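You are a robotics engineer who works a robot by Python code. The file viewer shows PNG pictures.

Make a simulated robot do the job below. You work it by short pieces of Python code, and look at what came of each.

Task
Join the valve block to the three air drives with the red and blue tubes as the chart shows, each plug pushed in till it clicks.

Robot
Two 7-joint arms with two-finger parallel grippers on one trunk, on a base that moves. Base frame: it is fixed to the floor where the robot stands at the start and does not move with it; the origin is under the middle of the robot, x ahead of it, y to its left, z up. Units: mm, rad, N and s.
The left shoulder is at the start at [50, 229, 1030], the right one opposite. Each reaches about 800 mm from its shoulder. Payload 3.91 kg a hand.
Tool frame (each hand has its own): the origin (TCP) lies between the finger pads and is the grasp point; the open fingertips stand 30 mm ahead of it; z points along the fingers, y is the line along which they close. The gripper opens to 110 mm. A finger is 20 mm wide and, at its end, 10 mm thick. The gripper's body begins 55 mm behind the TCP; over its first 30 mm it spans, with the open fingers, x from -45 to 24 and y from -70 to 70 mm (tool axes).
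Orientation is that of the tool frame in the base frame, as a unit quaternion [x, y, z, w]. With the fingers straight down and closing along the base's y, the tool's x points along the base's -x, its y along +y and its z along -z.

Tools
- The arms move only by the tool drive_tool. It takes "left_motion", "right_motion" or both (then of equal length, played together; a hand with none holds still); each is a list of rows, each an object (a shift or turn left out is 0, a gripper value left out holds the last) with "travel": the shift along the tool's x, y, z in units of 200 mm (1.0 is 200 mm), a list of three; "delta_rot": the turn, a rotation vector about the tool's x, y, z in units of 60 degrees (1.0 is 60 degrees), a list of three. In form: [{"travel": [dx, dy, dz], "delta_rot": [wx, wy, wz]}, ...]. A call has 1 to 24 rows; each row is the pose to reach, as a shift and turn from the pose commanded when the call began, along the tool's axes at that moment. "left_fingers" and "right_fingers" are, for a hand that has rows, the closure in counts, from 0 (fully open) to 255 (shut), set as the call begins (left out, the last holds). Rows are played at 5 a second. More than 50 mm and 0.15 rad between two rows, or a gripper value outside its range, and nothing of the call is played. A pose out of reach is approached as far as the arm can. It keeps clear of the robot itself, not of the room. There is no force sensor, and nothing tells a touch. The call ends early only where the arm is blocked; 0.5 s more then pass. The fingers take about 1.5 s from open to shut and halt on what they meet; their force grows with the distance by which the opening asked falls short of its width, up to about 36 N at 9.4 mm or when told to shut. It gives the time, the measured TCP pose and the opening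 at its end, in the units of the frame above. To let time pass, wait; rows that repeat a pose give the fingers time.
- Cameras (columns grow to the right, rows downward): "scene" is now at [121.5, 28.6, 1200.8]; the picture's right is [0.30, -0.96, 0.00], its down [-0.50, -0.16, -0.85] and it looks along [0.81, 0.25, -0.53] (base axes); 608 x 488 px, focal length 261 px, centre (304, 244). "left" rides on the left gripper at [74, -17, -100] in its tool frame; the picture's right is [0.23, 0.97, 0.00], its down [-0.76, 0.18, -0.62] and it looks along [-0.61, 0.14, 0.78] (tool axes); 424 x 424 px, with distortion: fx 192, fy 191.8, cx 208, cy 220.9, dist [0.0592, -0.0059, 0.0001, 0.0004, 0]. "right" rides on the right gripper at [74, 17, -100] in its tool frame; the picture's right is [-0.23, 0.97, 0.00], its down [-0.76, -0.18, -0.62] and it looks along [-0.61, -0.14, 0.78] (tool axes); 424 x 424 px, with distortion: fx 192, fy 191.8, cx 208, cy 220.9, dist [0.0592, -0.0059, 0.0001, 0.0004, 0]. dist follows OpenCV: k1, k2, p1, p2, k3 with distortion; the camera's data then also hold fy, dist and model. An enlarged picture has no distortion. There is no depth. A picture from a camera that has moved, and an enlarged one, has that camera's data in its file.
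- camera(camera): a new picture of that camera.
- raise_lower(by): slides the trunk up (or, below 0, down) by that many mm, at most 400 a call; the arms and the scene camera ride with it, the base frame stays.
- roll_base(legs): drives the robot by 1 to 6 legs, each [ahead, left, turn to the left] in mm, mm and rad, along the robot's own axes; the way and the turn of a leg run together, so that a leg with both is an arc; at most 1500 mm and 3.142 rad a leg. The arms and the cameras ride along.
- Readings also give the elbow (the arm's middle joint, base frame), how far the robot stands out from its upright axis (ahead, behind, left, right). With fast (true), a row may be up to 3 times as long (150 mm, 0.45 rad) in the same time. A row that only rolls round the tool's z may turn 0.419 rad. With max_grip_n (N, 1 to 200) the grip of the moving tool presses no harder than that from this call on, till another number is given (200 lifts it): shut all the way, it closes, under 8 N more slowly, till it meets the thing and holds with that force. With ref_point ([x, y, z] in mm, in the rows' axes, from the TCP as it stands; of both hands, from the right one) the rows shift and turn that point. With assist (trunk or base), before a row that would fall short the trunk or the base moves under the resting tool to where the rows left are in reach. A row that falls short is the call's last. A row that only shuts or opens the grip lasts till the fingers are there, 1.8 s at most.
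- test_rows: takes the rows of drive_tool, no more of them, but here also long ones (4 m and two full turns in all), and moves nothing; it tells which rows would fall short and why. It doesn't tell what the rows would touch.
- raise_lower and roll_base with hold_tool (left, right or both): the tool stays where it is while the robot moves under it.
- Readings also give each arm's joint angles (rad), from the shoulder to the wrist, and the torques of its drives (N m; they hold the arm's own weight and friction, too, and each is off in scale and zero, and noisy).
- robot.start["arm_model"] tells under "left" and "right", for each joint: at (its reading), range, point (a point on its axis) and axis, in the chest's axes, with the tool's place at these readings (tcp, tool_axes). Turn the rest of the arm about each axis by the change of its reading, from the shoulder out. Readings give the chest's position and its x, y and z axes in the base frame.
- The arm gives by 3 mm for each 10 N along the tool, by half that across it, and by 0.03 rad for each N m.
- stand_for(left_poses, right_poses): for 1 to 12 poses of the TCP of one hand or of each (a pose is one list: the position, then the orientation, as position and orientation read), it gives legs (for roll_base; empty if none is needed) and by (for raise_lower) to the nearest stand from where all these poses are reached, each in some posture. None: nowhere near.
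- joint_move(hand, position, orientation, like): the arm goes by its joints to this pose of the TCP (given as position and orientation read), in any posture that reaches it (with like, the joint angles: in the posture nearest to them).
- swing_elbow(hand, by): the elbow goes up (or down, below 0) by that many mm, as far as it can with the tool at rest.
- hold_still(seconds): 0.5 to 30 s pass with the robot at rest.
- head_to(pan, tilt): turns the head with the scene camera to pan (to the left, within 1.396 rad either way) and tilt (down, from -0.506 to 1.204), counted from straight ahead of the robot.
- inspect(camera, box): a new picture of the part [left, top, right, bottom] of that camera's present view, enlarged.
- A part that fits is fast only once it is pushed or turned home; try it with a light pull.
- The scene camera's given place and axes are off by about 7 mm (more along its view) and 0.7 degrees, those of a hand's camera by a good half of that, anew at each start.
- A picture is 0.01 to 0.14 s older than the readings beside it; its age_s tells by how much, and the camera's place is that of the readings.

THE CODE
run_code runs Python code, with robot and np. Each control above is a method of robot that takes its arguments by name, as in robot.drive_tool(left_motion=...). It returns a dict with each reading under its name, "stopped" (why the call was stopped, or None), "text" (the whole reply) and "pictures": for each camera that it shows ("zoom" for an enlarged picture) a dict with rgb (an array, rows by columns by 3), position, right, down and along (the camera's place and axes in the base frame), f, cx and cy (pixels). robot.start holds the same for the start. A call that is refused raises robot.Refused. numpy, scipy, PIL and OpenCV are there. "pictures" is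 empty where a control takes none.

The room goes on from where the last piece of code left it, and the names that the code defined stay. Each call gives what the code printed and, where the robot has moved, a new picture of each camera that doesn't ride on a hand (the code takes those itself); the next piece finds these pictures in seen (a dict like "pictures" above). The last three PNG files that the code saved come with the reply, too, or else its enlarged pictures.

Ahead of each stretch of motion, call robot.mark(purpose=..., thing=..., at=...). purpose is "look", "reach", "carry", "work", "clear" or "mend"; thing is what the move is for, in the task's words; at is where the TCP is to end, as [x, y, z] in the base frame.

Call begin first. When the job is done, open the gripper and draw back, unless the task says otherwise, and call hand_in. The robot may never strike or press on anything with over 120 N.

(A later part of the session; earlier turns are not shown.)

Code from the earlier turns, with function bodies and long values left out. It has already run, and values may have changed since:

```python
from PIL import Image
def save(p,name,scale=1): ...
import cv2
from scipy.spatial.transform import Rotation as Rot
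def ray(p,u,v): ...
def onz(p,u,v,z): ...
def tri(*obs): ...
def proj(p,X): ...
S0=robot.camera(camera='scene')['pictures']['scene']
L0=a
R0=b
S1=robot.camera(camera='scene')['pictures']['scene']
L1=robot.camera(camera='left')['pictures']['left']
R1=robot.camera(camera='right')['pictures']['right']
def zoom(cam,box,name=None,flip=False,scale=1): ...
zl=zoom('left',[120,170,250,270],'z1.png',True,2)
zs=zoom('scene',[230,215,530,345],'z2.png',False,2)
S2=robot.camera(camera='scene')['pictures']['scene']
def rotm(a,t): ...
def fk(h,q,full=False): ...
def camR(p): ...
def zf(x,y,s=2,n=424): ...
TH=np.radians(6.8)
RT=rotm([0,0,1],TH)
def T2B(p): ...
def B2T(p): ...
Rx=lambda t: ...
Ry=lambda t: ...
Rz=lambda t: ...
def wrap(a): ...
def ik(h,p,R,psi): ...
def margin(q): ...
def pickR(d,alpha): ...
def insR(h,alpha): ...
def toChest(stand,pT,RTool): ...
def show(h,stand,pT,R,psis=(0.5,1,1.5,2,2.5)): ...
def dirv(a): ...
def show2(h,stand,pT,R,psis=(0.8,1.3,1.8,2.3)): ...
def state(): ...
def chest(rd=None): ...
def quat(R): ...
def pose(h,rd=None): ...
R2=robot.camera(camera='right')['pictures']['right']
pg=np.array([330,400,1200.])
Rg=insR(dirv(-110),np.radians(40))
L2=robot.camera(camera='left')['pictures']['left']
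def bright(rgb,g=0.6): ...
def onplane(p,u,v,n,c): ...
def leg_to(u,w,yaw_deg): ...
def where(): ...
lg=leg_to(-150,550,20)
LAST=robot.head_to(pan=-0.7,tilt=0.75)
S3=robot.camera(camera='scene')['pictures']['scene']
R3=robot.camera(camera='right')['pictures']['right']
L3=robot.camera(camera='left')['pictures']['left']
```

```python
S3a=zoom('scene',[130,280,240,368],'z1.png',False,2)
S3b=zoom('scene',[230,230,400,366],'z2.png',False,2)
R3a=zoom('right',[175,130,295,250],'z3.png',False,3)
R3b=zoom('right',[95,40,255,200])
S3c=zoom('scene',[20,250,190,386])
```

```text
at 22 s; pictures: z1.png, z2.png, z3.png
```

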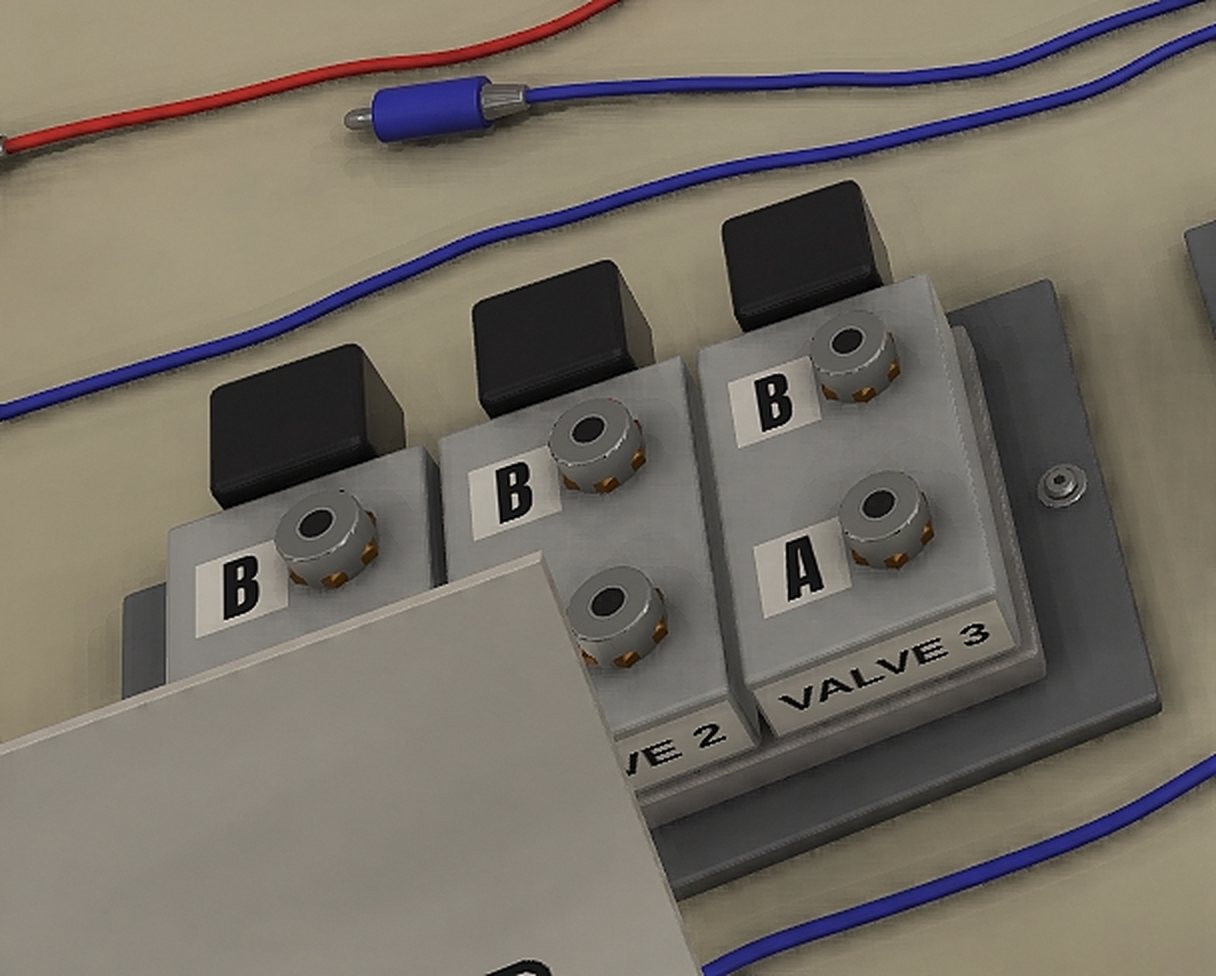

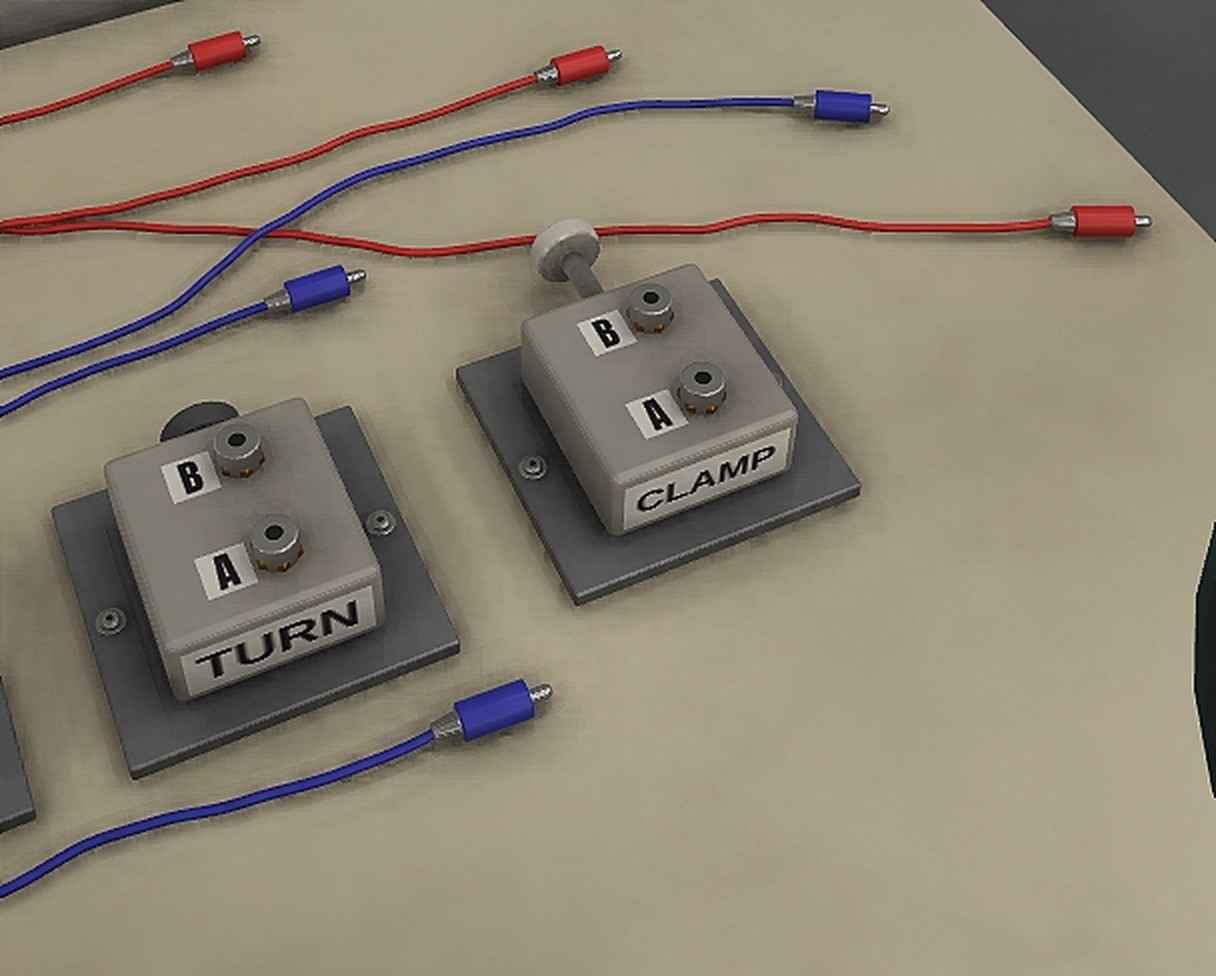

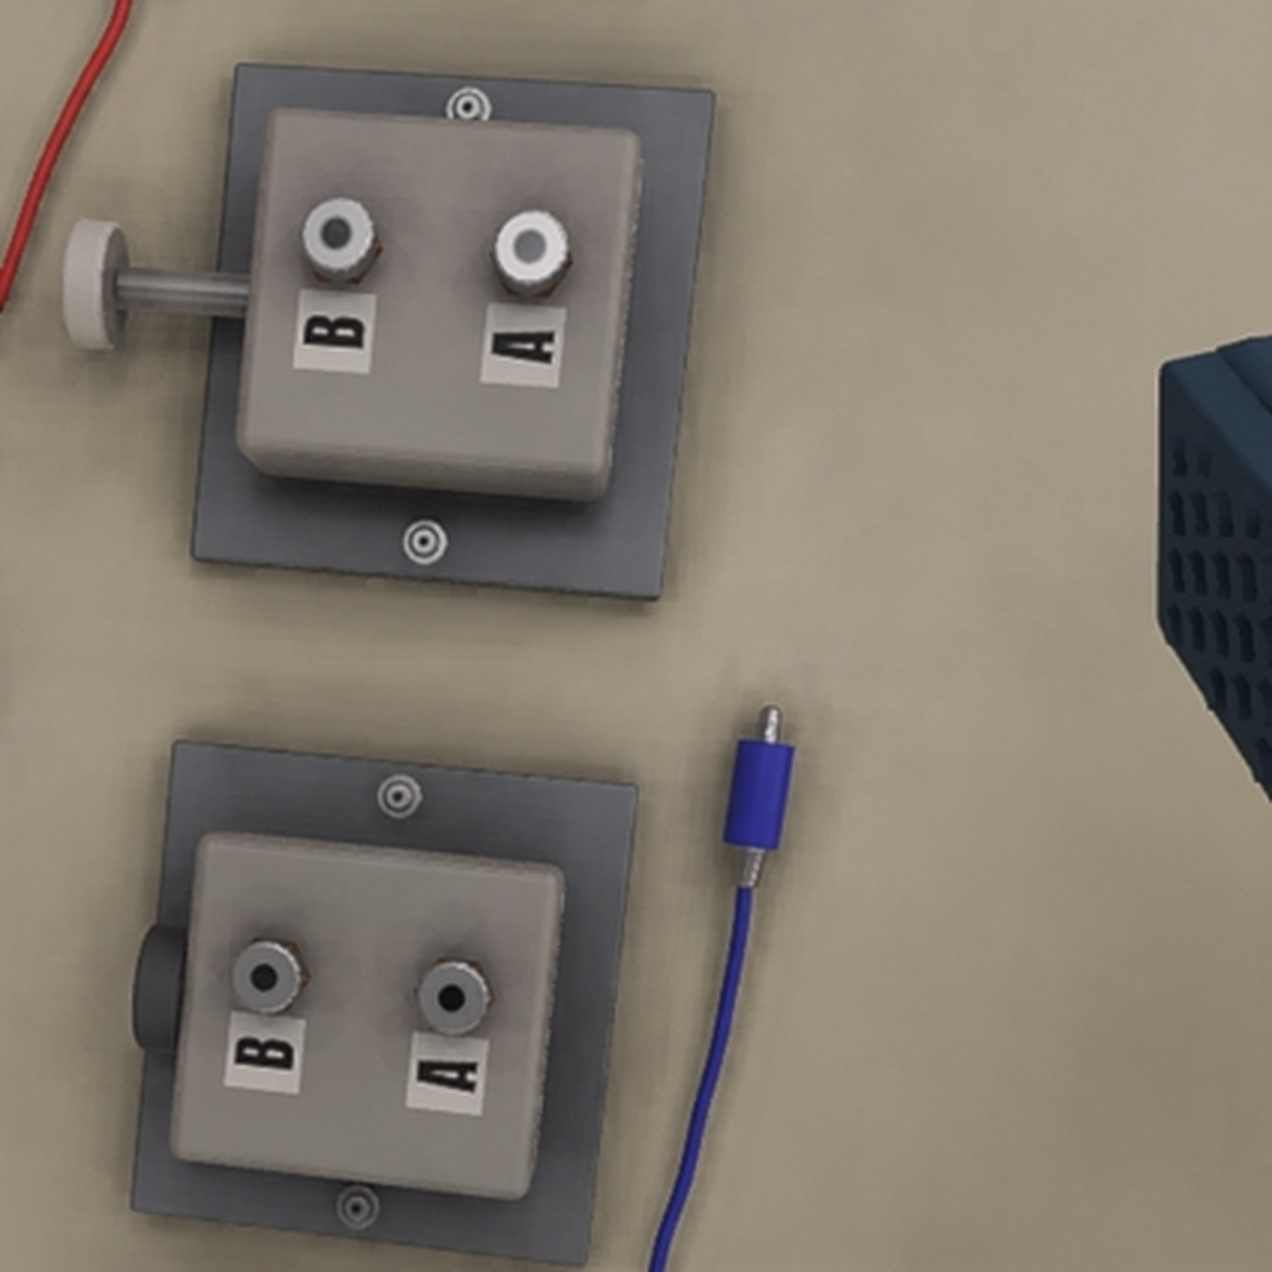

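```python
from scipy.optimize import least_squares
from scipy import ndimage as ndi
def hole(p,u,v,rad=None,show=False):
    """centroid of the dark disc near (u,v); edge pixel convention"""
    g=p['rgb'].astype(float).mean(2)
    rad=rad or 6
    R_=int(rad*2+3);x0=max(int(u)-R_,0);y0=max(int(v)-R_,0)
    s=g[y0:int(v)+R_+1,x0:int(u)+R_+1];yy,xx=np.mgrid[:s.shape[0],:s.shape[1]];xx=xx+x0+.5;yy=yy+y0+.5
    d=np.hypot(xx-u,yy-v);ss=ndi.gaussian_filter(s,0.7)
    i=np.unravel_index(np.argmin(np.where(d<max(rad*0.8,2),ss,999)),s.shape);lo=ss[i]
    hi=np.percentile(s[(d>rad*1.2)&(d<rad*2)],60);th=(lo+hi)/2
    lab,_=ndi.label(ss<th);m=lab==lab[i];m=ndi.binary_dilation(m)
    w_=np.clip((hi-s)/(hi-lo)*2-0.5,0,1)*m
    return float((xx*w_).sum()/w_.sum()),float((yy*w_).sum()/w_.sum()),float(np.sqrt(w_.sum()/np.pi))
OBS=[]  # (point, cam, rest id, stand id, pic, u, v, sigma_px)
def add(name,cam,rest,stand,p,u,v,s): OBS.append((name,cam,rest,stand,{k:p[k] for k in p if k!='rgb'},u,v,s))
def addh(name,cam,rest,stand,p,u,v,rad,s=0.4):
    a,b,r_=hole(p,u,v,rad);print(name,rest,'%.1f %.1f r%.1f'%(a-u,b-v,r_),end=' | ');add(name,cam,rest,stand,p,a,b,s)
for n,(x,y) in dict(V1B=(316,523),V2B=(589,430),V3B=(846,341),V3A=(879,503),V2A=(608,601)).items(): addh(n,'scene','S3',1,S3a,x/2,y/2,8)
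for n,(x,y) in dict(TB=(237,440),TA=(275,533),CB=(651,298),CA=(703,378)).items(): addh(n,'scene','S3',1,S3b,x/2,y/2,4)
for n,(x,y) in dict(sTL=(110,620),sTR=(380,521),sCL=(532,465),pTfl=(132,770),pTfr=(459,641),pTbl=(52,509),pTbr=(350,406),pCfl=(576,595),pCfr=(860,485),pCbl=(457,369),b1Rtip=(552,691)).items(): add(n,'scene','S3',1,S3b,x/2,y/2,0.8)
for n,(x,y) in dict(CB=(337,233),CA=(529,247),TB=(265,977),TA=(451,998)).items(): addh(n,'right','R3',1,R3a,x/3,y/3,5)
for n,(x,y) in dict(sCR=(467,106),sCL=(423,541),sTR=(398,796),sTL=(356,1208),pCbr=(236,64),pCfr=(715,91),pCfl=(660,597),pCbl=(192,556),pTbr=(174,741),pTfr=(637,785),pTfl=(586,1264),pTbl=(132,1210),b1Rtip=(772,705)).items(): add(n,'right','R3',1,R3a,x/3,y/3,0.7)
for n,(x,y) in dict(V3B=(417,481),V3A=(412,515),TB=(592,499),TA=(596,534),CB=(810,522),CA=(824,559)).items(): addh(n,'scene','S1',0,zs,x/2,y/2,2,0.5)
for n,(x,y) in dict(sTL=(512,553),sTR=(643,569),sCL=(722,576),pTfl=(501,606),pTfr=(660,622),pCfl=(721,633),pCfr=(892,652),FR=(997,388),FL=(13,307),b1Rtip=(698,658)).items(): add(n,'scene','S1',0,zs,x/2,y/2,0.8)
for n,(x,y) in dict(LB=(276,513),LA=(268,575),V1B=(562,539),V1A=(564,602),V2B=(657,547),V2A=(665,611)).items(): addh(n,'left','L1',0,zl,424-x/2,424-y/2,2.5,0.5)
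add('FL','left','L1',0,zl,424-12,424-92.5,1)
for n,cam,rest,st,p,u,v in [('NL','scene','S0',0,S0,96.5,289),('NL','scene','S1',0,S1,134.5,356),('NL','left','L0',0,L0,693/2,246/2),('NL','left','L1',0,L1,424-123,424-318.5),('NL','scene','S2',0,S2,62,211),
 ('NR','scene','S1',0,S1,599,434),('NR','right','R0',0,R0,76,206),('NR','right','R1',0,R1,424-312.5,424-254),('NR','right','R2',0,R2,168.5,140),('NR','left','L2',0,L2,424-137,424-229.5),('NR','scene','S2',0,S2,481,165),('NR','right','R3',1,R3,(1600-848)/2,43),('NR','left','L3',1,L3,424-228,424-231),
 ('FR','right','R3',1,R3,(1045-848)/2,44),('FR','scene','S3',1,S3,345,206.5),('FR','scene','S2',0,S2,412.5,15),('FR','scene','S0',0,S0,497,201.5),
 ('cTR','scene','S0',0,S0,330,154.5),('cTR','scene','S1',0,S1,326.5,257),('cTR','scene','S2',0,S2,231.5,34),('cTR','left','L3',1,L3,424-173.5,424-204),('cTR','scene','S3',1,S3a,270.5,278),
 ('cTL','scene','S0',0,S0,139,149),('cTL','scene','S1',0,S1,171,243),('cTL','left','L1',0,L1,424-144,424-223.5)]:
    add(n,cam,rest,st,p,u,v,0.8)
CAL={c_:np.zeros(6) for c_ in('scene','left','right')};STD={};RST={};PTS={}
def fixcam(p,e,s=None,r_=None):
    R=camR(p);o=np.array(p['position'],float)
    o=o+R@e[:3];R=R@Rot.from_rotvec(e[3:]).as_matrix()
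    if r_ is not None: o=o+r_[:3];R=Rot.from_rotvec(r_[3:]).as_matrix()@R
    if s is not None:
        Q=Rz(s[2]);piv=np.array([350.,50,0]);o=Q@(o-piv)+piv+np.array([s[0],s[1],0]);R=Q@R
    q=dict(p);q.update(position=o,right=R[:,0],down=R[:,1],along=R[:,2]);return q
def solve(extra=None,verbose=True):
    names=sorted({o[0] for o in OBS});rests=sorted({o[2] for o in OBS});stands=sorted({o[3] for o in OBS});cams=['scene','left','right']
    for n in names:
        if n not in PTS:
            ob=[(o[4],o[5],o[6]) for o in OBS if o[0]==n]
            PTS[n]=tri(*ob)[0] if len(ob)>1 else onz(*ob[0],850)
    x0=np.concatenate([CAL[c_] for c_ in cams]+[STD.get(s,np.zeros(3)) for s in stands]+[RST.get(r_,np.zeros(6)) for r_ in rests]+[PTS[n] for n in names])
    def unpack(x):
        i=0;C={};S={};R_={};P={}
        for c_ in cams: C[c_]=x[i:i+6];i+=6
        for s in stands: S[s]=x[i:i+3];i+=3
        for r_ in rests: R_[r_]=x[i:i+6];i+=6
        for n in names: P[n]=x[i:i+3];i+=3
        return C,S,R_,P
    groups={}
    for k,o in enumerate(OBS): groups.setdefault((o[1],o[2],o[3],o[4]['f'],o[4]['cx'],o[4]['cy']),[]).append(k)
    def res(x,parts=False):
        C,S,R_,P=unpack(x);e=np.zeros((len(OBS),2))
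        for (cam,rest,st,*_),ks in groups.items():
            q=fixcam(OBS[ks[0]][4],C[cam],S[st],R_[rest])
            e[ks]=(proj(q,[P[OBS[k][0]] for k in ks]).reshape(-1,2)-np.array([OBS[k][5:7] for k in ks]))/np.array([[OBS[k][7]] for k in ks])
        if parts: return e
        out=[(e/(1+(e/3)**2)**0.25).ravel()]
        for c_ in cams:
            k=1 if c_=='scene' else 0.6
            out.append(C[c_]/(k*np.array([5,5,8,.008,.008,.008])))
        for s in stands: out.append(S[s]/(np.array([.05,.05,.0001]) if s==1 else np.array([4,4,.004])))
        for r_ in rests: out.append(R_[r_]/np.array([.7,.7,.7,.001,.001,.001]))
        ports=[n for n in names if n[0] in'TCL' and n[1:] in('A','B')];vp=[n for n in names if n[0]=='V' and len(n)==3]
        for grp in(ports,vp,[n for n in names if n in('NL','NR','FL','FR')],[n for n in names if n[0]=='p'],[n for n in names if n[0]=='s']):
            zz=np.array([P[n][2] for n in grp]);out.append((zz-zz.mean())/0.1)
        if extra: out.append(extra(C,S,R_,P))
        return np.concatenate(out)
    sol=least_squares(res,x0,x_scale='jac',max_nfev=30)
    C,S,R_,P=unpack(sol.x);CAL.update(C);STD.update(S);RST.update(R_);PTS.update(P)
    e=res(sol.x,True)
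    if verbose:
        print('\nrms',np.sqrt((e**2).mean()),'bad',[(OBS[k][0],OBS[k][2],e[k].round(1).tolist()) for k in range(len(OBS)) if np.abs(e[k]).max()>2.5])
        for c_ in cams: print(c_,C[c_][:3],np.degrees(C[c_][3:]))
        print({s:(S[s]*[1,1,1000]).round(1).tolist() for s in stands})
    return sol
sol=solve()
for n in sorted(PTS): print(n,B2T(PTS[n]))
```

```text
V1B S3 -0.0 0.4 r7.2 | V2B S3 -0.3 -0.0 r6.9 | V3B S3 0.7 0.2 r6.6 | V3A S3 -0.2 0.7 r7.2 | V2A S3 0.0 0.5 r7.4 | TB S3 -0.0 0.0 r3.8 | TA S3 -0.4 -0.1 r4.1 | CB S3 0.1 -0.1 r3.5 | CA S3 -0.0 -0.0 r3.7 | CB R3 -0.3 0.1 r5.2 | CA R3 0.2 -0.2 r5.5 | TB R3 -0.3 0.2 r4.4 | TA R3 0.2 0.1 r4.4 | V3B S1 0.3 -0.3 r1.4 | V3A S1 0.6 -0.4 r1.5 | TB S1 0.4 -0.1 r1.4 | TA S1 0.1 0.1 r1.5 | CB S1 0.2 -0.2 r1.5 | CA S1 -0.0 0.2 r1.7 | LB L1 -0.4 2.3 r2.4 | LA L1 -0.1 1.1 r2.5 | V1B L1 0.1 2.1 r2.5 | V1A L1 -0.2 0.4 r2.6 | V2B L1 -0.9 1.6 r2.4 | V2A L1 -0.1 0.1 r2.6 | 
rms 0.39418661532955807 bad []
scene [-1.86 -1.1  -3.66] [0.27 0.06 0.55]
left [ 0.83 -2.08 -5.85] [ 0.2   0.01 -0.02]
right [ 0.3  -1.62  6.06] [0.23 0.12 0.32]
{0: [1.0, -0.0, -1.0], 1: [-0.0, 0.0, 0.0]}
CA [302.45 283.26 877.  ]
CB [346.41 283.34 877.  ]
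FL [ 670.98 1109.25  816.37]
FR [675.2   11.58 816.37]
LA [301.84 871.84 877.01]
LB [345.63 871.88 877.01]
NL [  -3.35 1108.8   816.37]
NR [ -2.68  11.64 816.37]
TA [302.08 453.19 877.01]
TB [346.11 453.29 877.01]
V1A [301.35 707.78 877.9 ]
V1B [344.96 708.1  877.9 ]
V2A [301.18 653.02 877.9 ]
V2B [345.07 653.15 877.9 ]
V3A [301.24 598.09 877.9 ]
V3B [345.08 598.17 877.9 ]
b1Rtip [234.13 376.34 824.89]
cTL [ 165.6  1030.15 1084.36]
cTR [ 168.92  611.24 1083.97]
pCbl [383.62 352.69 826.06]
pCbr [384.32 230.27 826.06]
pCfl [264.88 352.7  826.06]
pCfr [265.22 230.07 826.06]
pTbl [383.15 522.89 826.06]
pTbr [383.67 399.93 826.06]
pTfl [264.39 521.99 826.06]
pTfr [265.26 399.57 826.07]
sCL [324.92 344.26 827.94]
sCR [325.06 237.65 827.94]
sTL [324.35 514.46 827.94]
sTR [324.48 408.19 827.93]
at 22 s; pictures: none, as the robot has not moved
```

```python
ZT=817.0
def cal(p,cam,rest=None,stand=None): return fixcam(p,CAL[cam],STD.get(stand),RST.get(rest))
q=cal(R3a,'right','R3')
P=[B2T(onz(q,x/3,y/3,ZT+8)) for x,y in[(772,705),(738,740),(795,745),(724,845),(779,850),(747,887),(761,730),(781,732),(722,1000),(738,1003)]]
print(np.array(P));print('body dia',np.linalg.norm(P[1]-P[2]),np.linalg.norm(P[3]-P[4]),'len',np.linalg.norm(P[1]-P[3]),'tip',np.linalg.norm(P[0]-(P[1]+P[2])/2),'ferrule',np.linalg.norm(P[5]-(P[3]+P[4])/2),'tip dia',np.linalg.norm(P[6]-P[7]),'tube',np.linalg.norm(P[8]-P[9]))
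def blobs(p,z,minpx=30,ero=None):
    """thick red / blue blobs (plug bodies) -> centres on plane z"""
    a=p['rgb'].astype(float);R_,G_,B_=a[...,0],a[...,1],a[...,2];out=[]
    for col,m in(('red',(R_>1.7*G_+10)&(R_>1.7*B_+10)),('blue',(B_>1.7*G_+10)&(B_>1.7*R_+10))):
        k=ero or 5
        mo=ndi.binary_opening(m,np.ones((k,k)));lab,n=ndi.label(mo)
        for i in range(1,n+1):
            yy,xx=np.nonzero(lab==i)
            if len(xx)<minpx: continue
            P=np.array([B2T(onz(p,x+.5,y+.5,z))[:2] for x,y in list(zip(xx,yy))[::max(1,len(xx)//400)]])
            c_=P.mean(0);ev,V=np.linalg.eigh(np.cov(P.T));d=V[:,1]*np.sign(V[1,1])
            out.append((col,c_,np.degrees(np.arctan2(d[1],d[0])),np.sqrt(12*ev[::-1])))
    return out
for p,cam,rest,k in((S3b,'scene','S3',7),(S3c,'scene','S3',7),(R3b,'right','R3',6)):
    for b in blobs(cal(p,cam,rest),ZT+8,ero=k): print(rest,b[0],b[1],'%.0f'%b[2],b[3])
save(S3c,'z1.png',2);save(R3b,'z2.png',2)
```

```text
[[234.17 376.41 825.  ]
 [241.45 385.82 825.  ]
 [227.44 385.69 825.  ]
 [241.88 412.14 825.  ]
 [228.29 411.97 825.  ]
 [235.04 421.98 825.  ]
 [236.13 382.81 825.  ]
 [231.21 382.83 825.  ]
 [237.92 450.88 825.  ]
 [233.89 451.18 825.  ]]
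body dia 14.01863874092237 13.593370378901119 len 26.322840635651637 tip 9.345306218846169 ferrule 9.92375284171515 tip dia 4.921598090259617 tube 4.036355677971436
S3 red [619.12 385.3 ] 100 [25.19 20.16]
S3 red [536.03 224.67] 103 [26.37 18.29]
S3 red [344.78  54.99] 76 [26.81 17.99]
S3 red [536.86 491.83] 72 [31.54 11.25]
S3 blue [458.04 123.31] 62 [25.4  19.32]
S3 blue [450.19 390.54] 95 [25.09 17.07]
S3 blue [235.33 397.99] 88 [25.35 14.69]
S3 red [618.23 983.54] 70 [28.23 19.2 ]
S3 red [534.9  822.16] 76 [27.25 18.58]
S3 blue [502.91 696.05] 68 [26.97 16.49]
S3 blue [455.3  989.87] 77 [27.87 16.3 ]
R3 red [344.1   54.61] 70 [26.22 14.31]
R3 red [536.34 224.83] 92 [26.14 15.19]
R3 red [619.68 385.79] 91 [25.91 16.37]
R3 blue [457.43 122.42] 60 [24.08 14.2 ]
R3 blue [449.82 391.59] 90 [24.65 13.12]
R3 blue [235.73 389.21] 5 [8.8  5.89]
at 22 s; pictures: z1.png, z2.png
```

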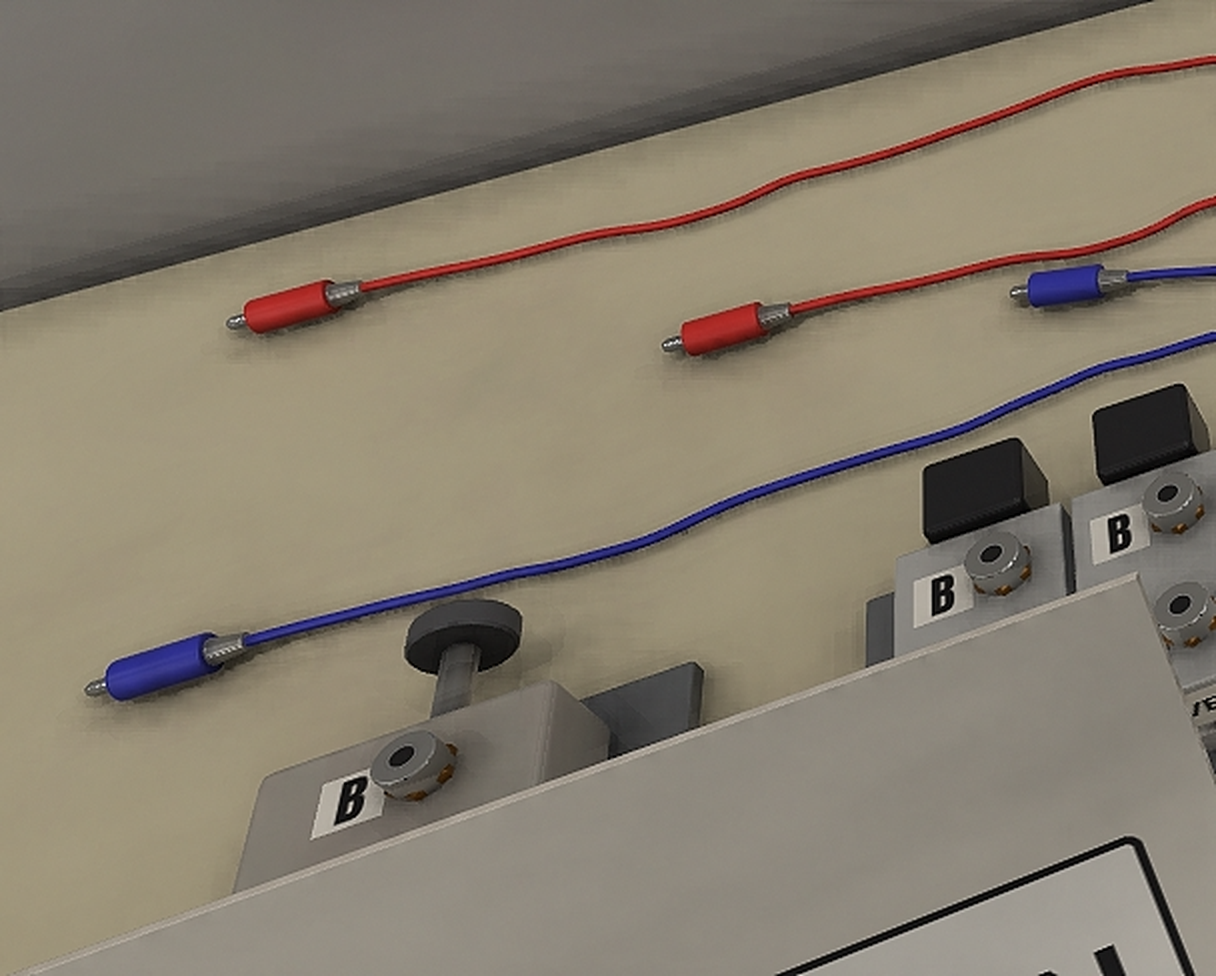

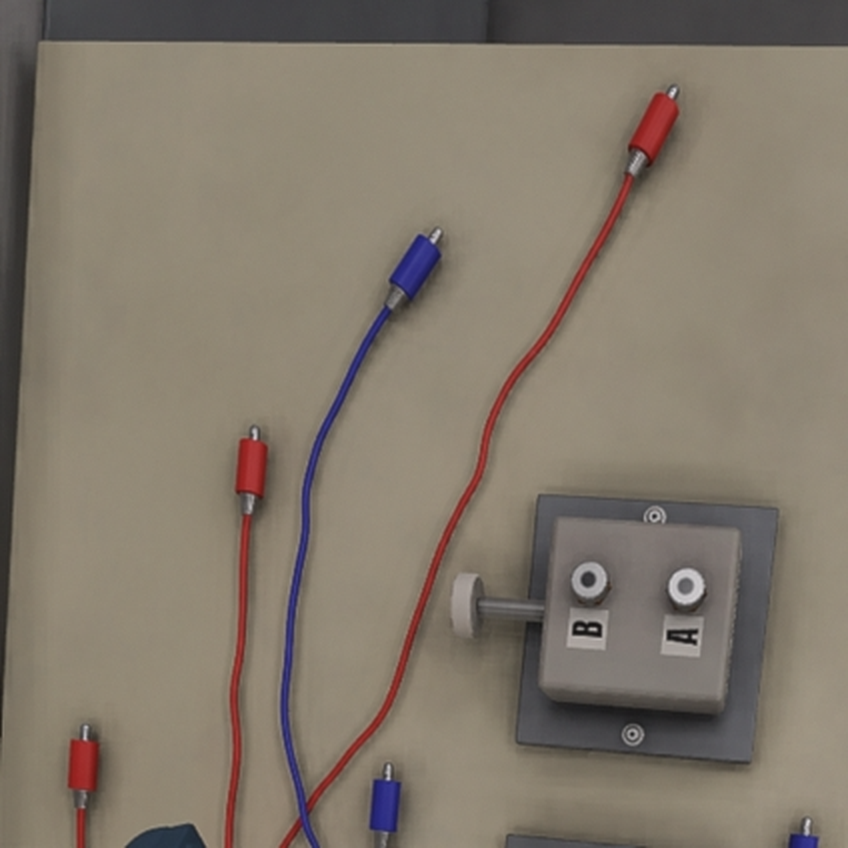

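```python
z=zoom('scene',[130,50,330,210]);q=cal(z,'scene','S3')
p,R=pose('right')
im=np.ascontiguousarray(np.array(Image.fromarray(bright(z['rgb'])).resize((1216,976),Image.LANCZOS)))
def line(im,q,A,B,col,s=2):
    a,b=proj(q,[A,B])*s;cv2.line(im,tuple(int(round(x)) for x in a),tuple(int(round(x)) for x in b),col,1,cv2.LINE_AA)
for zz in range(-200,41,20): line(im,q,p+R@[-100,0,zz],p+R@[120,0,zz],(255,255,0) if zz%100==0 else (255,0,0))
for xx in range(-100,121,20): line(im,q,p+R@[xx,0,-200],p+R@[xx,0,40],(255,255,0) if xx%100==0 else (255,0,0))
cv2.circle(im,tuple(int(x) for x in proj(q,p+R@[74,17,-100])*2),5,(0,255,0),2)
Image.fromarray(im).save('a.png');Image.fromarray(bright(z['rgb'])).resize((1216,976),Image.LANCZOS).save('b.png')
print(R.T@(q['position']-p))
```

```text
[ -53.25  322.59 -284.83]
at 22 s; pictures: a.png, b.png
```

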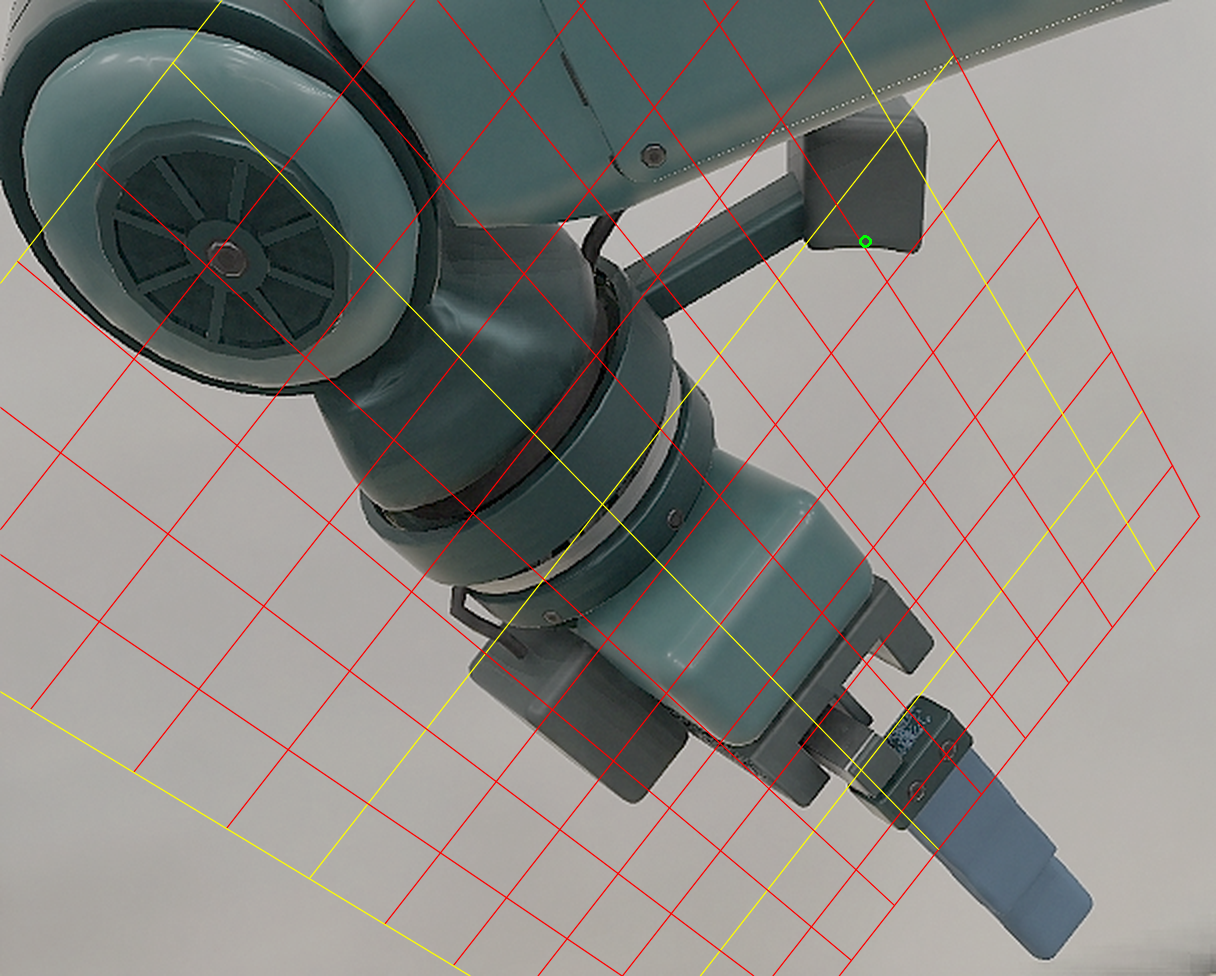

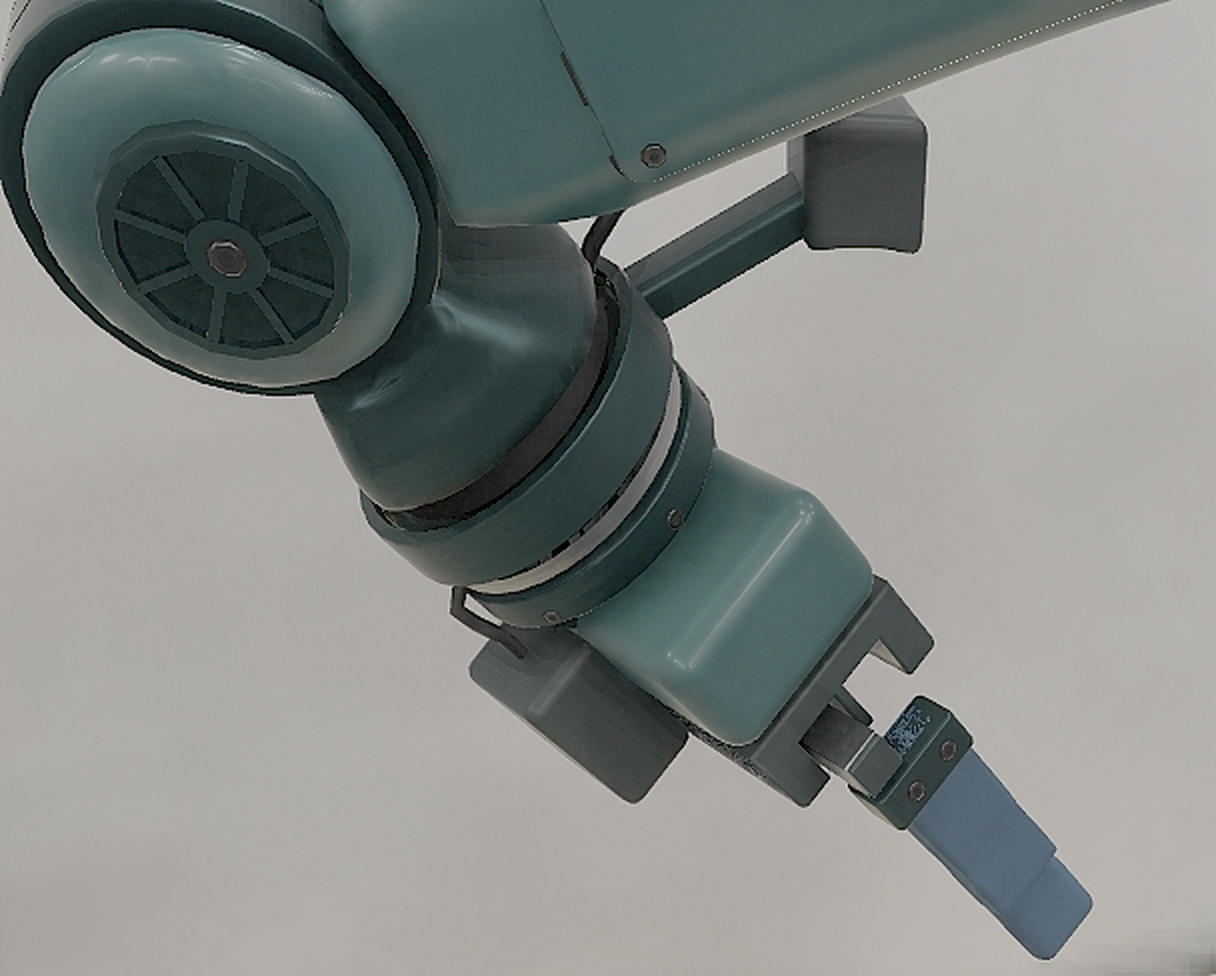

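```python
from scipy.interpolate import CubicSpline, PchipInterpolator
from scipy.spatial.transform import RotationSpline, Slerp
CMD={}
def sync(h=None):
    for k in([h] if h else('left','right')):
        p,R=pose(k);CMD[k]=(B2T(p),RT.T@R)
sync()
def tpose(h):
    p,R=pose(h);return B2T(p),RT.T@R
def ang(Ra,Rb): return np.linalg.norm(Rot.from_matrix(Ra.T@Rb).as_rotvec())
def path(h,wps,step=36,astep=0.125,n=None,start=None):
    """smooth path through table-frame waypoints (p,R) -> list of poses"""
    W_=[start or CMD[h]]+[(np.array(p,float),R) for p,R in wps]
    s=np.cumsum([0]+[max(np.linalg.norm(b[0]-a[0])/step,ang(a[1],b[1])/astep,1e-3) for a,b in zip(W_,W_[1:])])
    cs=PchipInterpolator(s,np.array([w[0] for w in W_]));rs=Slerp(s,Rot.from_matrix([w[1] for w in W_]))
    ss=np.linspace(0,s[-1],400);P=cs(ss);Q=rs(ss)
    dl=np.maximum(np.linalg.norm(np.diff(P,axis=0),axis=1)/step,(Q[:-1].inv()*Q[1:]).magnitude()/astep)+1e-9;L=np.concatenate([[0],np.cumsum(dl)])
    n=n or max(2,int(np.ceil(L[-1]))+1)
    v=np.ones(n)
    if n>=4: v[0]=v[-1]=0.5
    t=np.interp(np.cumsum(v)/v.sum()*L[-1],L,ss);t[-1]=s[-1]
    return [(cs(x),rs(x).as_matrix()) for x in t]
def rows(h,poses,start=None):
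    p0,R0_=start or CMD[h]
    return [dict(travel=(R0_.T@(p-p0)/200).tolist(),delta_rot=(Rot.from_matrix(R0_.T@R).as_rotvec()/(np.pi/3)).tolist()) for p,R in poses]
def fing(mm): return int(np.clip(round(255*(1-mm/110)),0,255))
def play(left=None,right=None,lf=None,rf=None,**kw):
    global LAST
    n=len(left or right);k=int(np.ceil(n/24));cuts=[round(n*i/k) for i in range(k+1)]
    for a,b in zip(cuts,cuts[1:]):
        args=dict(kw)
        for h,ps,f in(('left',left,lf),('right',right,rf)):
            if ps:
                args[h+'_motion']=rows(h,ps[a:b])
                if f is not None: args[h+'_fingers']=fing(f)
        LAST=robot.drive_tool(**args)
        for h,ps in(('left',left),('right',right)):
            if ps: CMD[h]=ps[b-1]
        if LAST['stopped']:
            print('STOPPED',LAST['stopped']);sync();break
    for h,ps in(('left',left),('right',right)):
        if ps:
            p,R=tpose(h);print(h,'at',p,'err',p-CMD[h][0],'%.3f'%ang(R,CMD[h][1]),'w',LAST[h+'_width'],'q',np.array(LAST[h+'_joint angles']),'elbow',B2T(LAST[h+'_elbow']).round(),'chest z',LAST['chest position'][2],'t',LAST['time'])
    return LAST
def test(h,poses):
    r_=robot.test_rows(**{h+'_motion':rows(h,poses)});print(r_['text']);return r_
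def gpoint(al,a1=-1.0,depth=6.2):
    """plug centre in the tool frame for lean al"""
    ah=np.array([np.sin(al),0,np.cos(al)]);nh=np.array([np.cos(al),0,-np.sin(al)])
    return np.array([-10,0,30.])-a1*ah+depth*nh
def pickpose(u,w,az,al,up=0,**k):
    R=pickR(dirv(az),al);return np.array([u,w,ZT+7+up])-R@gpoint(al,**k),R
AL=np.radians(42)
print(CMD['left'][0],CMD['right'][0])
pr=pickpose(458-45,123,-108,AL,up=330);pl=(CMD['left'][0]+[-110,0,70],CMD['left'][1])
Pr=path('right',[pr]);Pl=path('left',[pl],n=len(Pr));print(len(Pr))
r_=test('right',Pr);r_=test('left',Pl);print([k for k in r_])
for st in((-190,547,np.radians(17),1080),(-145,547,np.radians(17),1100)):
    print(st);show2('right',st,(458,123,824),pickR(dirv(-108),AL),psis=(1.5,1.8,2.1,2.4))
```

```text
[   7.63 1021.68 1199.4 ] [ 285.23  416.56 1230.7 ]
10
every row is in reach
every row is in reach
['stopped', 'text', 'every row is in reach', 'pictures']
(-190, 547, np.float64(0.29670597283903605), 1080)
  psi 1.5 [ 1.31  0.68 -1.39  0.56] [ 0.71 -1.81 -1.11] | [-2.43  1.81  2.03] elbow [ 213.  243. 1018.]
  psi 1.8 [ 1.42  0.68 -1.74  0.56] [ 1.01 -1.75 -1.06] | [-2.13  1.75  2.08] elbow [ 217.  245. 1038.]
  psi 2.1 [ 1.51  0.65 -2.09  0.56] [ 1.3  -1.67 -1.02] | [-1.84  1.67  2.12] elbow [ 221.  251. 1055.]
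  psi 2.4 [ 1.59  0.6  -2.43  0.56] [ 1.59 -1.58 -1.01] | [-1.55  1.58  2.13] elbow [ 225.  263. 1070.]
(-145, 547, np.float64(0.29670597283903605), 1100)
  psi 1.5 [ 1.18  0.88 -1.32  0.97] [ 0.74 -1.93 -0.94] | [-2.4   1.93  2.2 ] elbow [ 226.  185. 1024.]
  psi 1.8 [ 1.4   0.88 -1.75  0.97] [ 1.03 -1.82 -0.85] | [-2.11  1.82  2.29] elbow [ 235.  186. 1060.]
  psi 2.1 [ 1.59  0.83 -2.16  0.97] [ 1.3  -1.69 -0.79] | [-1.84  1.69  2.35] elbow [ 245.  199. 1094.]
  psi 2.4 [ 1.73  0.73 -2.53  0.97] [ 1.57 -1.55 -0.77] | [-1.57  1.55  2.37] elbow [ 255.  222. 1122.]
at 22 s; pictures: scene
```

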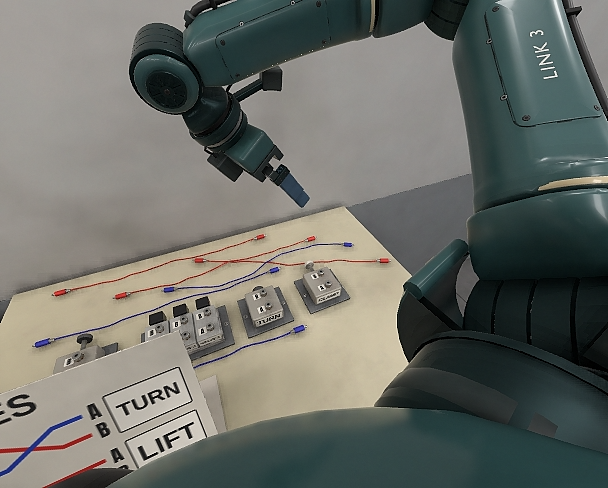

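```python
def mark(purpose,thing,pT): robot.mark(purpose=purpose,thing=thing,at=[round(float(x),1) for x in T2B(pT)])
mark('reach','right plug of the first blue tube',pickpose(458,123,-115,AL)[0])
play(left=Pl,right=Pr,rf=36)
LAST=robot.raise_lower(by=-190);where()
lg=leg_to(-147,547,17);print(lg)
LAST=robot.roll_base(legs=[lg]);where();sync()
L4=robot.camera(camera='left')['pictures']['left'];R4=robot.camera(camera='right')['pictures']['right']
Image.fromarray(np.hstack([bright(L4['rgb'][::-1,::-1]),R4['rgb']])).resize((1696,848),Image.LANCZOS).save('h.png')
```

```text
left at [-102.23 1022.7  1270.9 ] err [0.15 1.01 1.5 ] 0.003 w 109.6 q [ 0.95  1.96 -0.72  1.81  2.56 -1.96 -1.73] elbow [-366. 1036. 1352.] chest z 1278.9 t 24.8
right at [ 417.69  138.12 1174.6 ] err [-0.44 -0.68 -0.71] 0.003 w 35.7 q [ 2.01  0.84 -2.35  1.08  1.39 -1.88 -0.93] elbow [ 177.  187. 1358.] chest z 1278.9 t 24.8
robot uw [-190.27  546.98] chest [-191.86  542.94 1090.1 ] yaw 16.9 t 27.6 stopped None
  left [-102.3  1022.91 1080.9 ] w 109.6 q [ 0.95  1.96 -0.72  1.82  2.55 -1.96 -1.73] elbow [-366. 1037. 1161.]
  right [418.47 138.73 985.5 ] w 35.7 q [ 2.01  0.84 -2.35  1.07  1.39 -1.88 -0.93] elbow [ 178.  183. 1170.]
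[41.40517276264096, -12.580669375203323, 0.0023883619746505325]
robot uw [-159.23  544.68] chest [-159.31  544.8  1089.4 ] yaw 17.1 t 30.9 stopped stopped in leg 1: the robot was blocked (the scanner: something stands in the base's way); the commanded pose is now the measured one
  left [ -69.51 1021.72 1080.5 ] w 109.6 q [ 0.95  1.96 -0.73  1.82  2.55 -1.96 -1.73] elbow [-336. 1036. 1163.]
  right [452.64 140.69 984.8 ] w 35.7 q [ 2.01  0.84 -2.35  1.07  1.39 -1.88 -0.93] elbow [ 211.  189. 1168.]
at 31 s; pictures: scene, h.png
```

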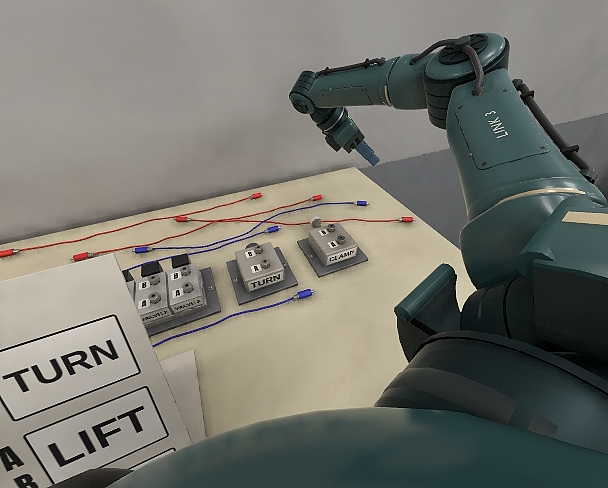

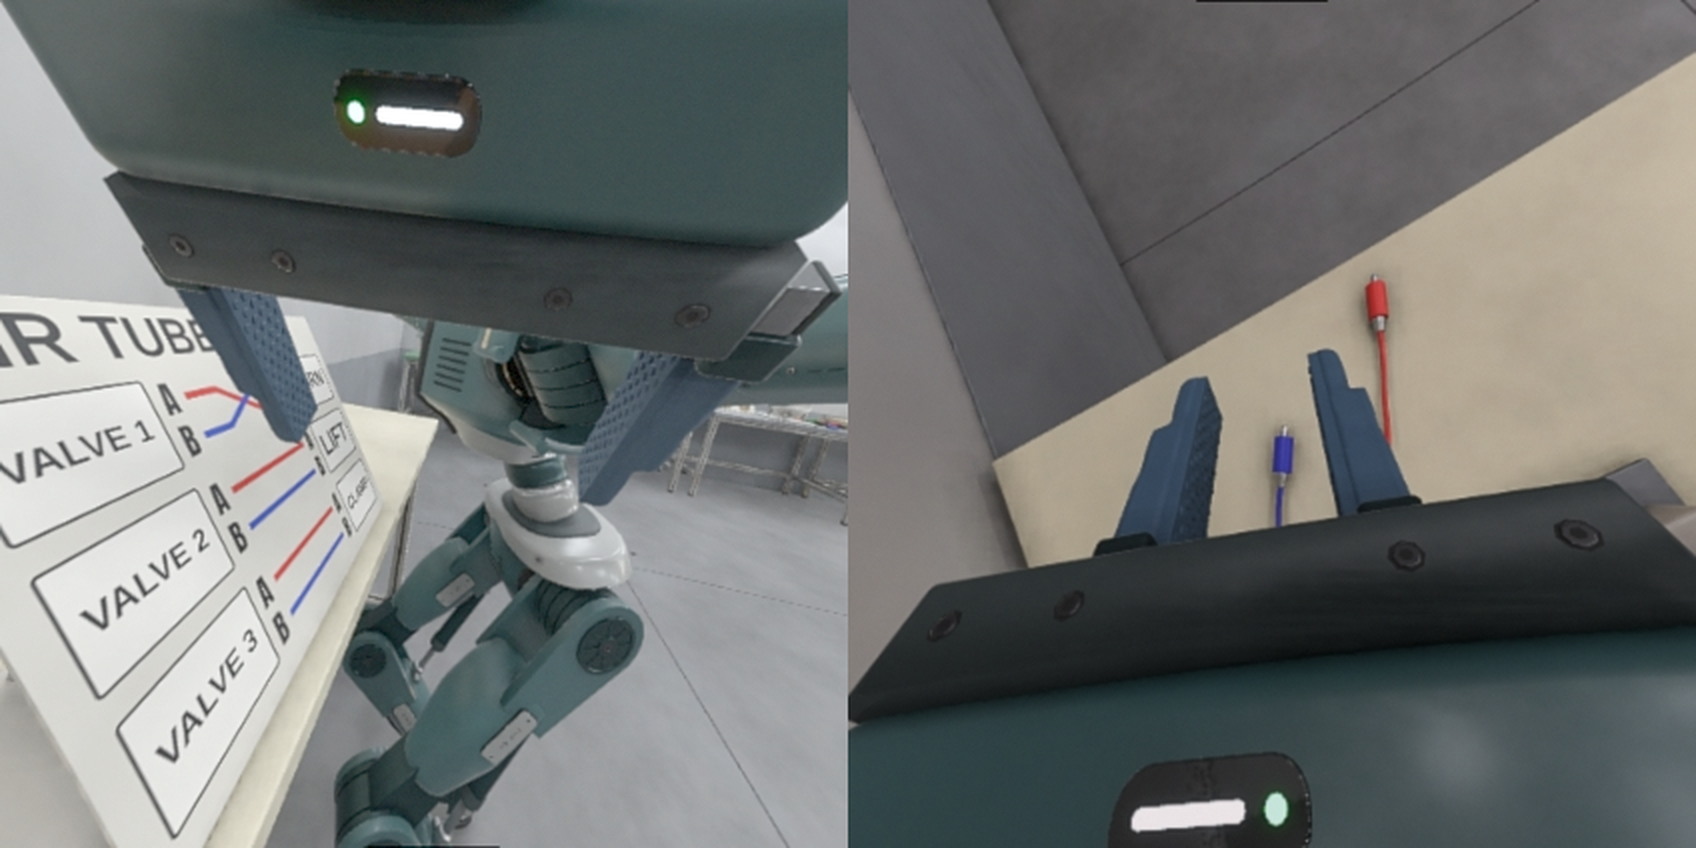

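```python
STAND=2;PIV=np.array([350.,50,0])
def corr():
    s=STD.get(STAND,np.zeros(3));Q=Rz(s[2]);return Q,PIV-Q@PIV+np.array([s[0],s[1],0])
def r2t(p): Q,t=corr();return B2T(Q@np.array(p,float)+t)
def t2r(p): Q,t=corr();return Q.T@(T2B(p)-t)
def tpose(h):
    p,R=pose(h);return r2t(p),RT.T@corr()[0]@R
def sync(h=None):
    for k in([h] if h else('left','right')): CMD[k]=tpose(k)
def mark(purpose,thing,pT): robot.mark(purpose=purpose,thing=thing,at=[round(float(x),1) for x in t2r(pT)])
def tcam(p,cam,rest=None,stand=None):
    q=fixcam(p,CAL[cam],STD.get(stand or STAND),RST.get(rest))
    q['position']=B2T(q['position'])
    for k in('right','down','along'): q[k]=RT.T@q[k]
    return q
def PT(n): return B2T(PTS[n])
def shot(cam): return robot.camera(camera=cam)['pictures'][cam]
def zoom_at(cam,X,size,rest=None,name=None,scale=2,flip=False):
    """zoom centred on table point X; size = box width in px"""
    f=tcam(shot(cam),cam,rest);u,v=proj(f,X);H,W_=f['rgb'].shape[:2];hh=size*H/W_
    l=np.clip(u-size/2,0,W_-size);t=np.clip(v-hh/2,0,H-hh)
    return zoom(cam,[l,t,l+size,t+hh],name,flip,scale)
def addports(p,cam,rest,names,s=0.4):
    q=tcam(p,cam,rest)
    for n in names:
        u,v=proj(q,PT(n));rad=3.2*q['f']/((PT(n)-q['position'])@q['along'])
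        if 0<u<p['rgb'].shape[1] and 0<v<p['rgb'].shape[0]: addh(n,cam,rest,STAND,p,u,v,max(rad,2),s)
S4a=zoom_at('scene',PT('V3B')+[-20,20,0],110);S4b=zoom_at('scene',(PT('TB')+PT('CA'))/2,140)
def overlay(p,cam,rest,names,name,scale=2,extra=()):
    q=tcam(p,cam,rest);im=np.ascontiguousarray(np.array(Image.fromarray(p['rgb']).resize((p['rgb'].shape[1]*scale,p['rgb'].shape[0]*scale),Image.LANCZOS)))
    for X in [PT(n) for n in names]+list(extra):
        u,v=proj(q,X)*scale
        if abs(u)<5000 and abs(v)<5000: cv2.drawMarker(im,(int(u),int(v)),(0,255,0),cv2.MARKER_CROSS,11,1)
    if name: Image.fromarray(im).save(name)
    return im
PORTS=['LA','LB','V1A','V1B','V2A','V2B','V3A','V3B','TA','TB','CA','CB']
overlay(S4a,'scene','S4',PORTS,'a.png');overlay(S4b,'scene','S4',PORTS,'b.png')
R4a=zoom_at('right',[458,123,824],72,name='c.png')
```

```text
at 31 s; pictures: a.png, b.png, c.png
```

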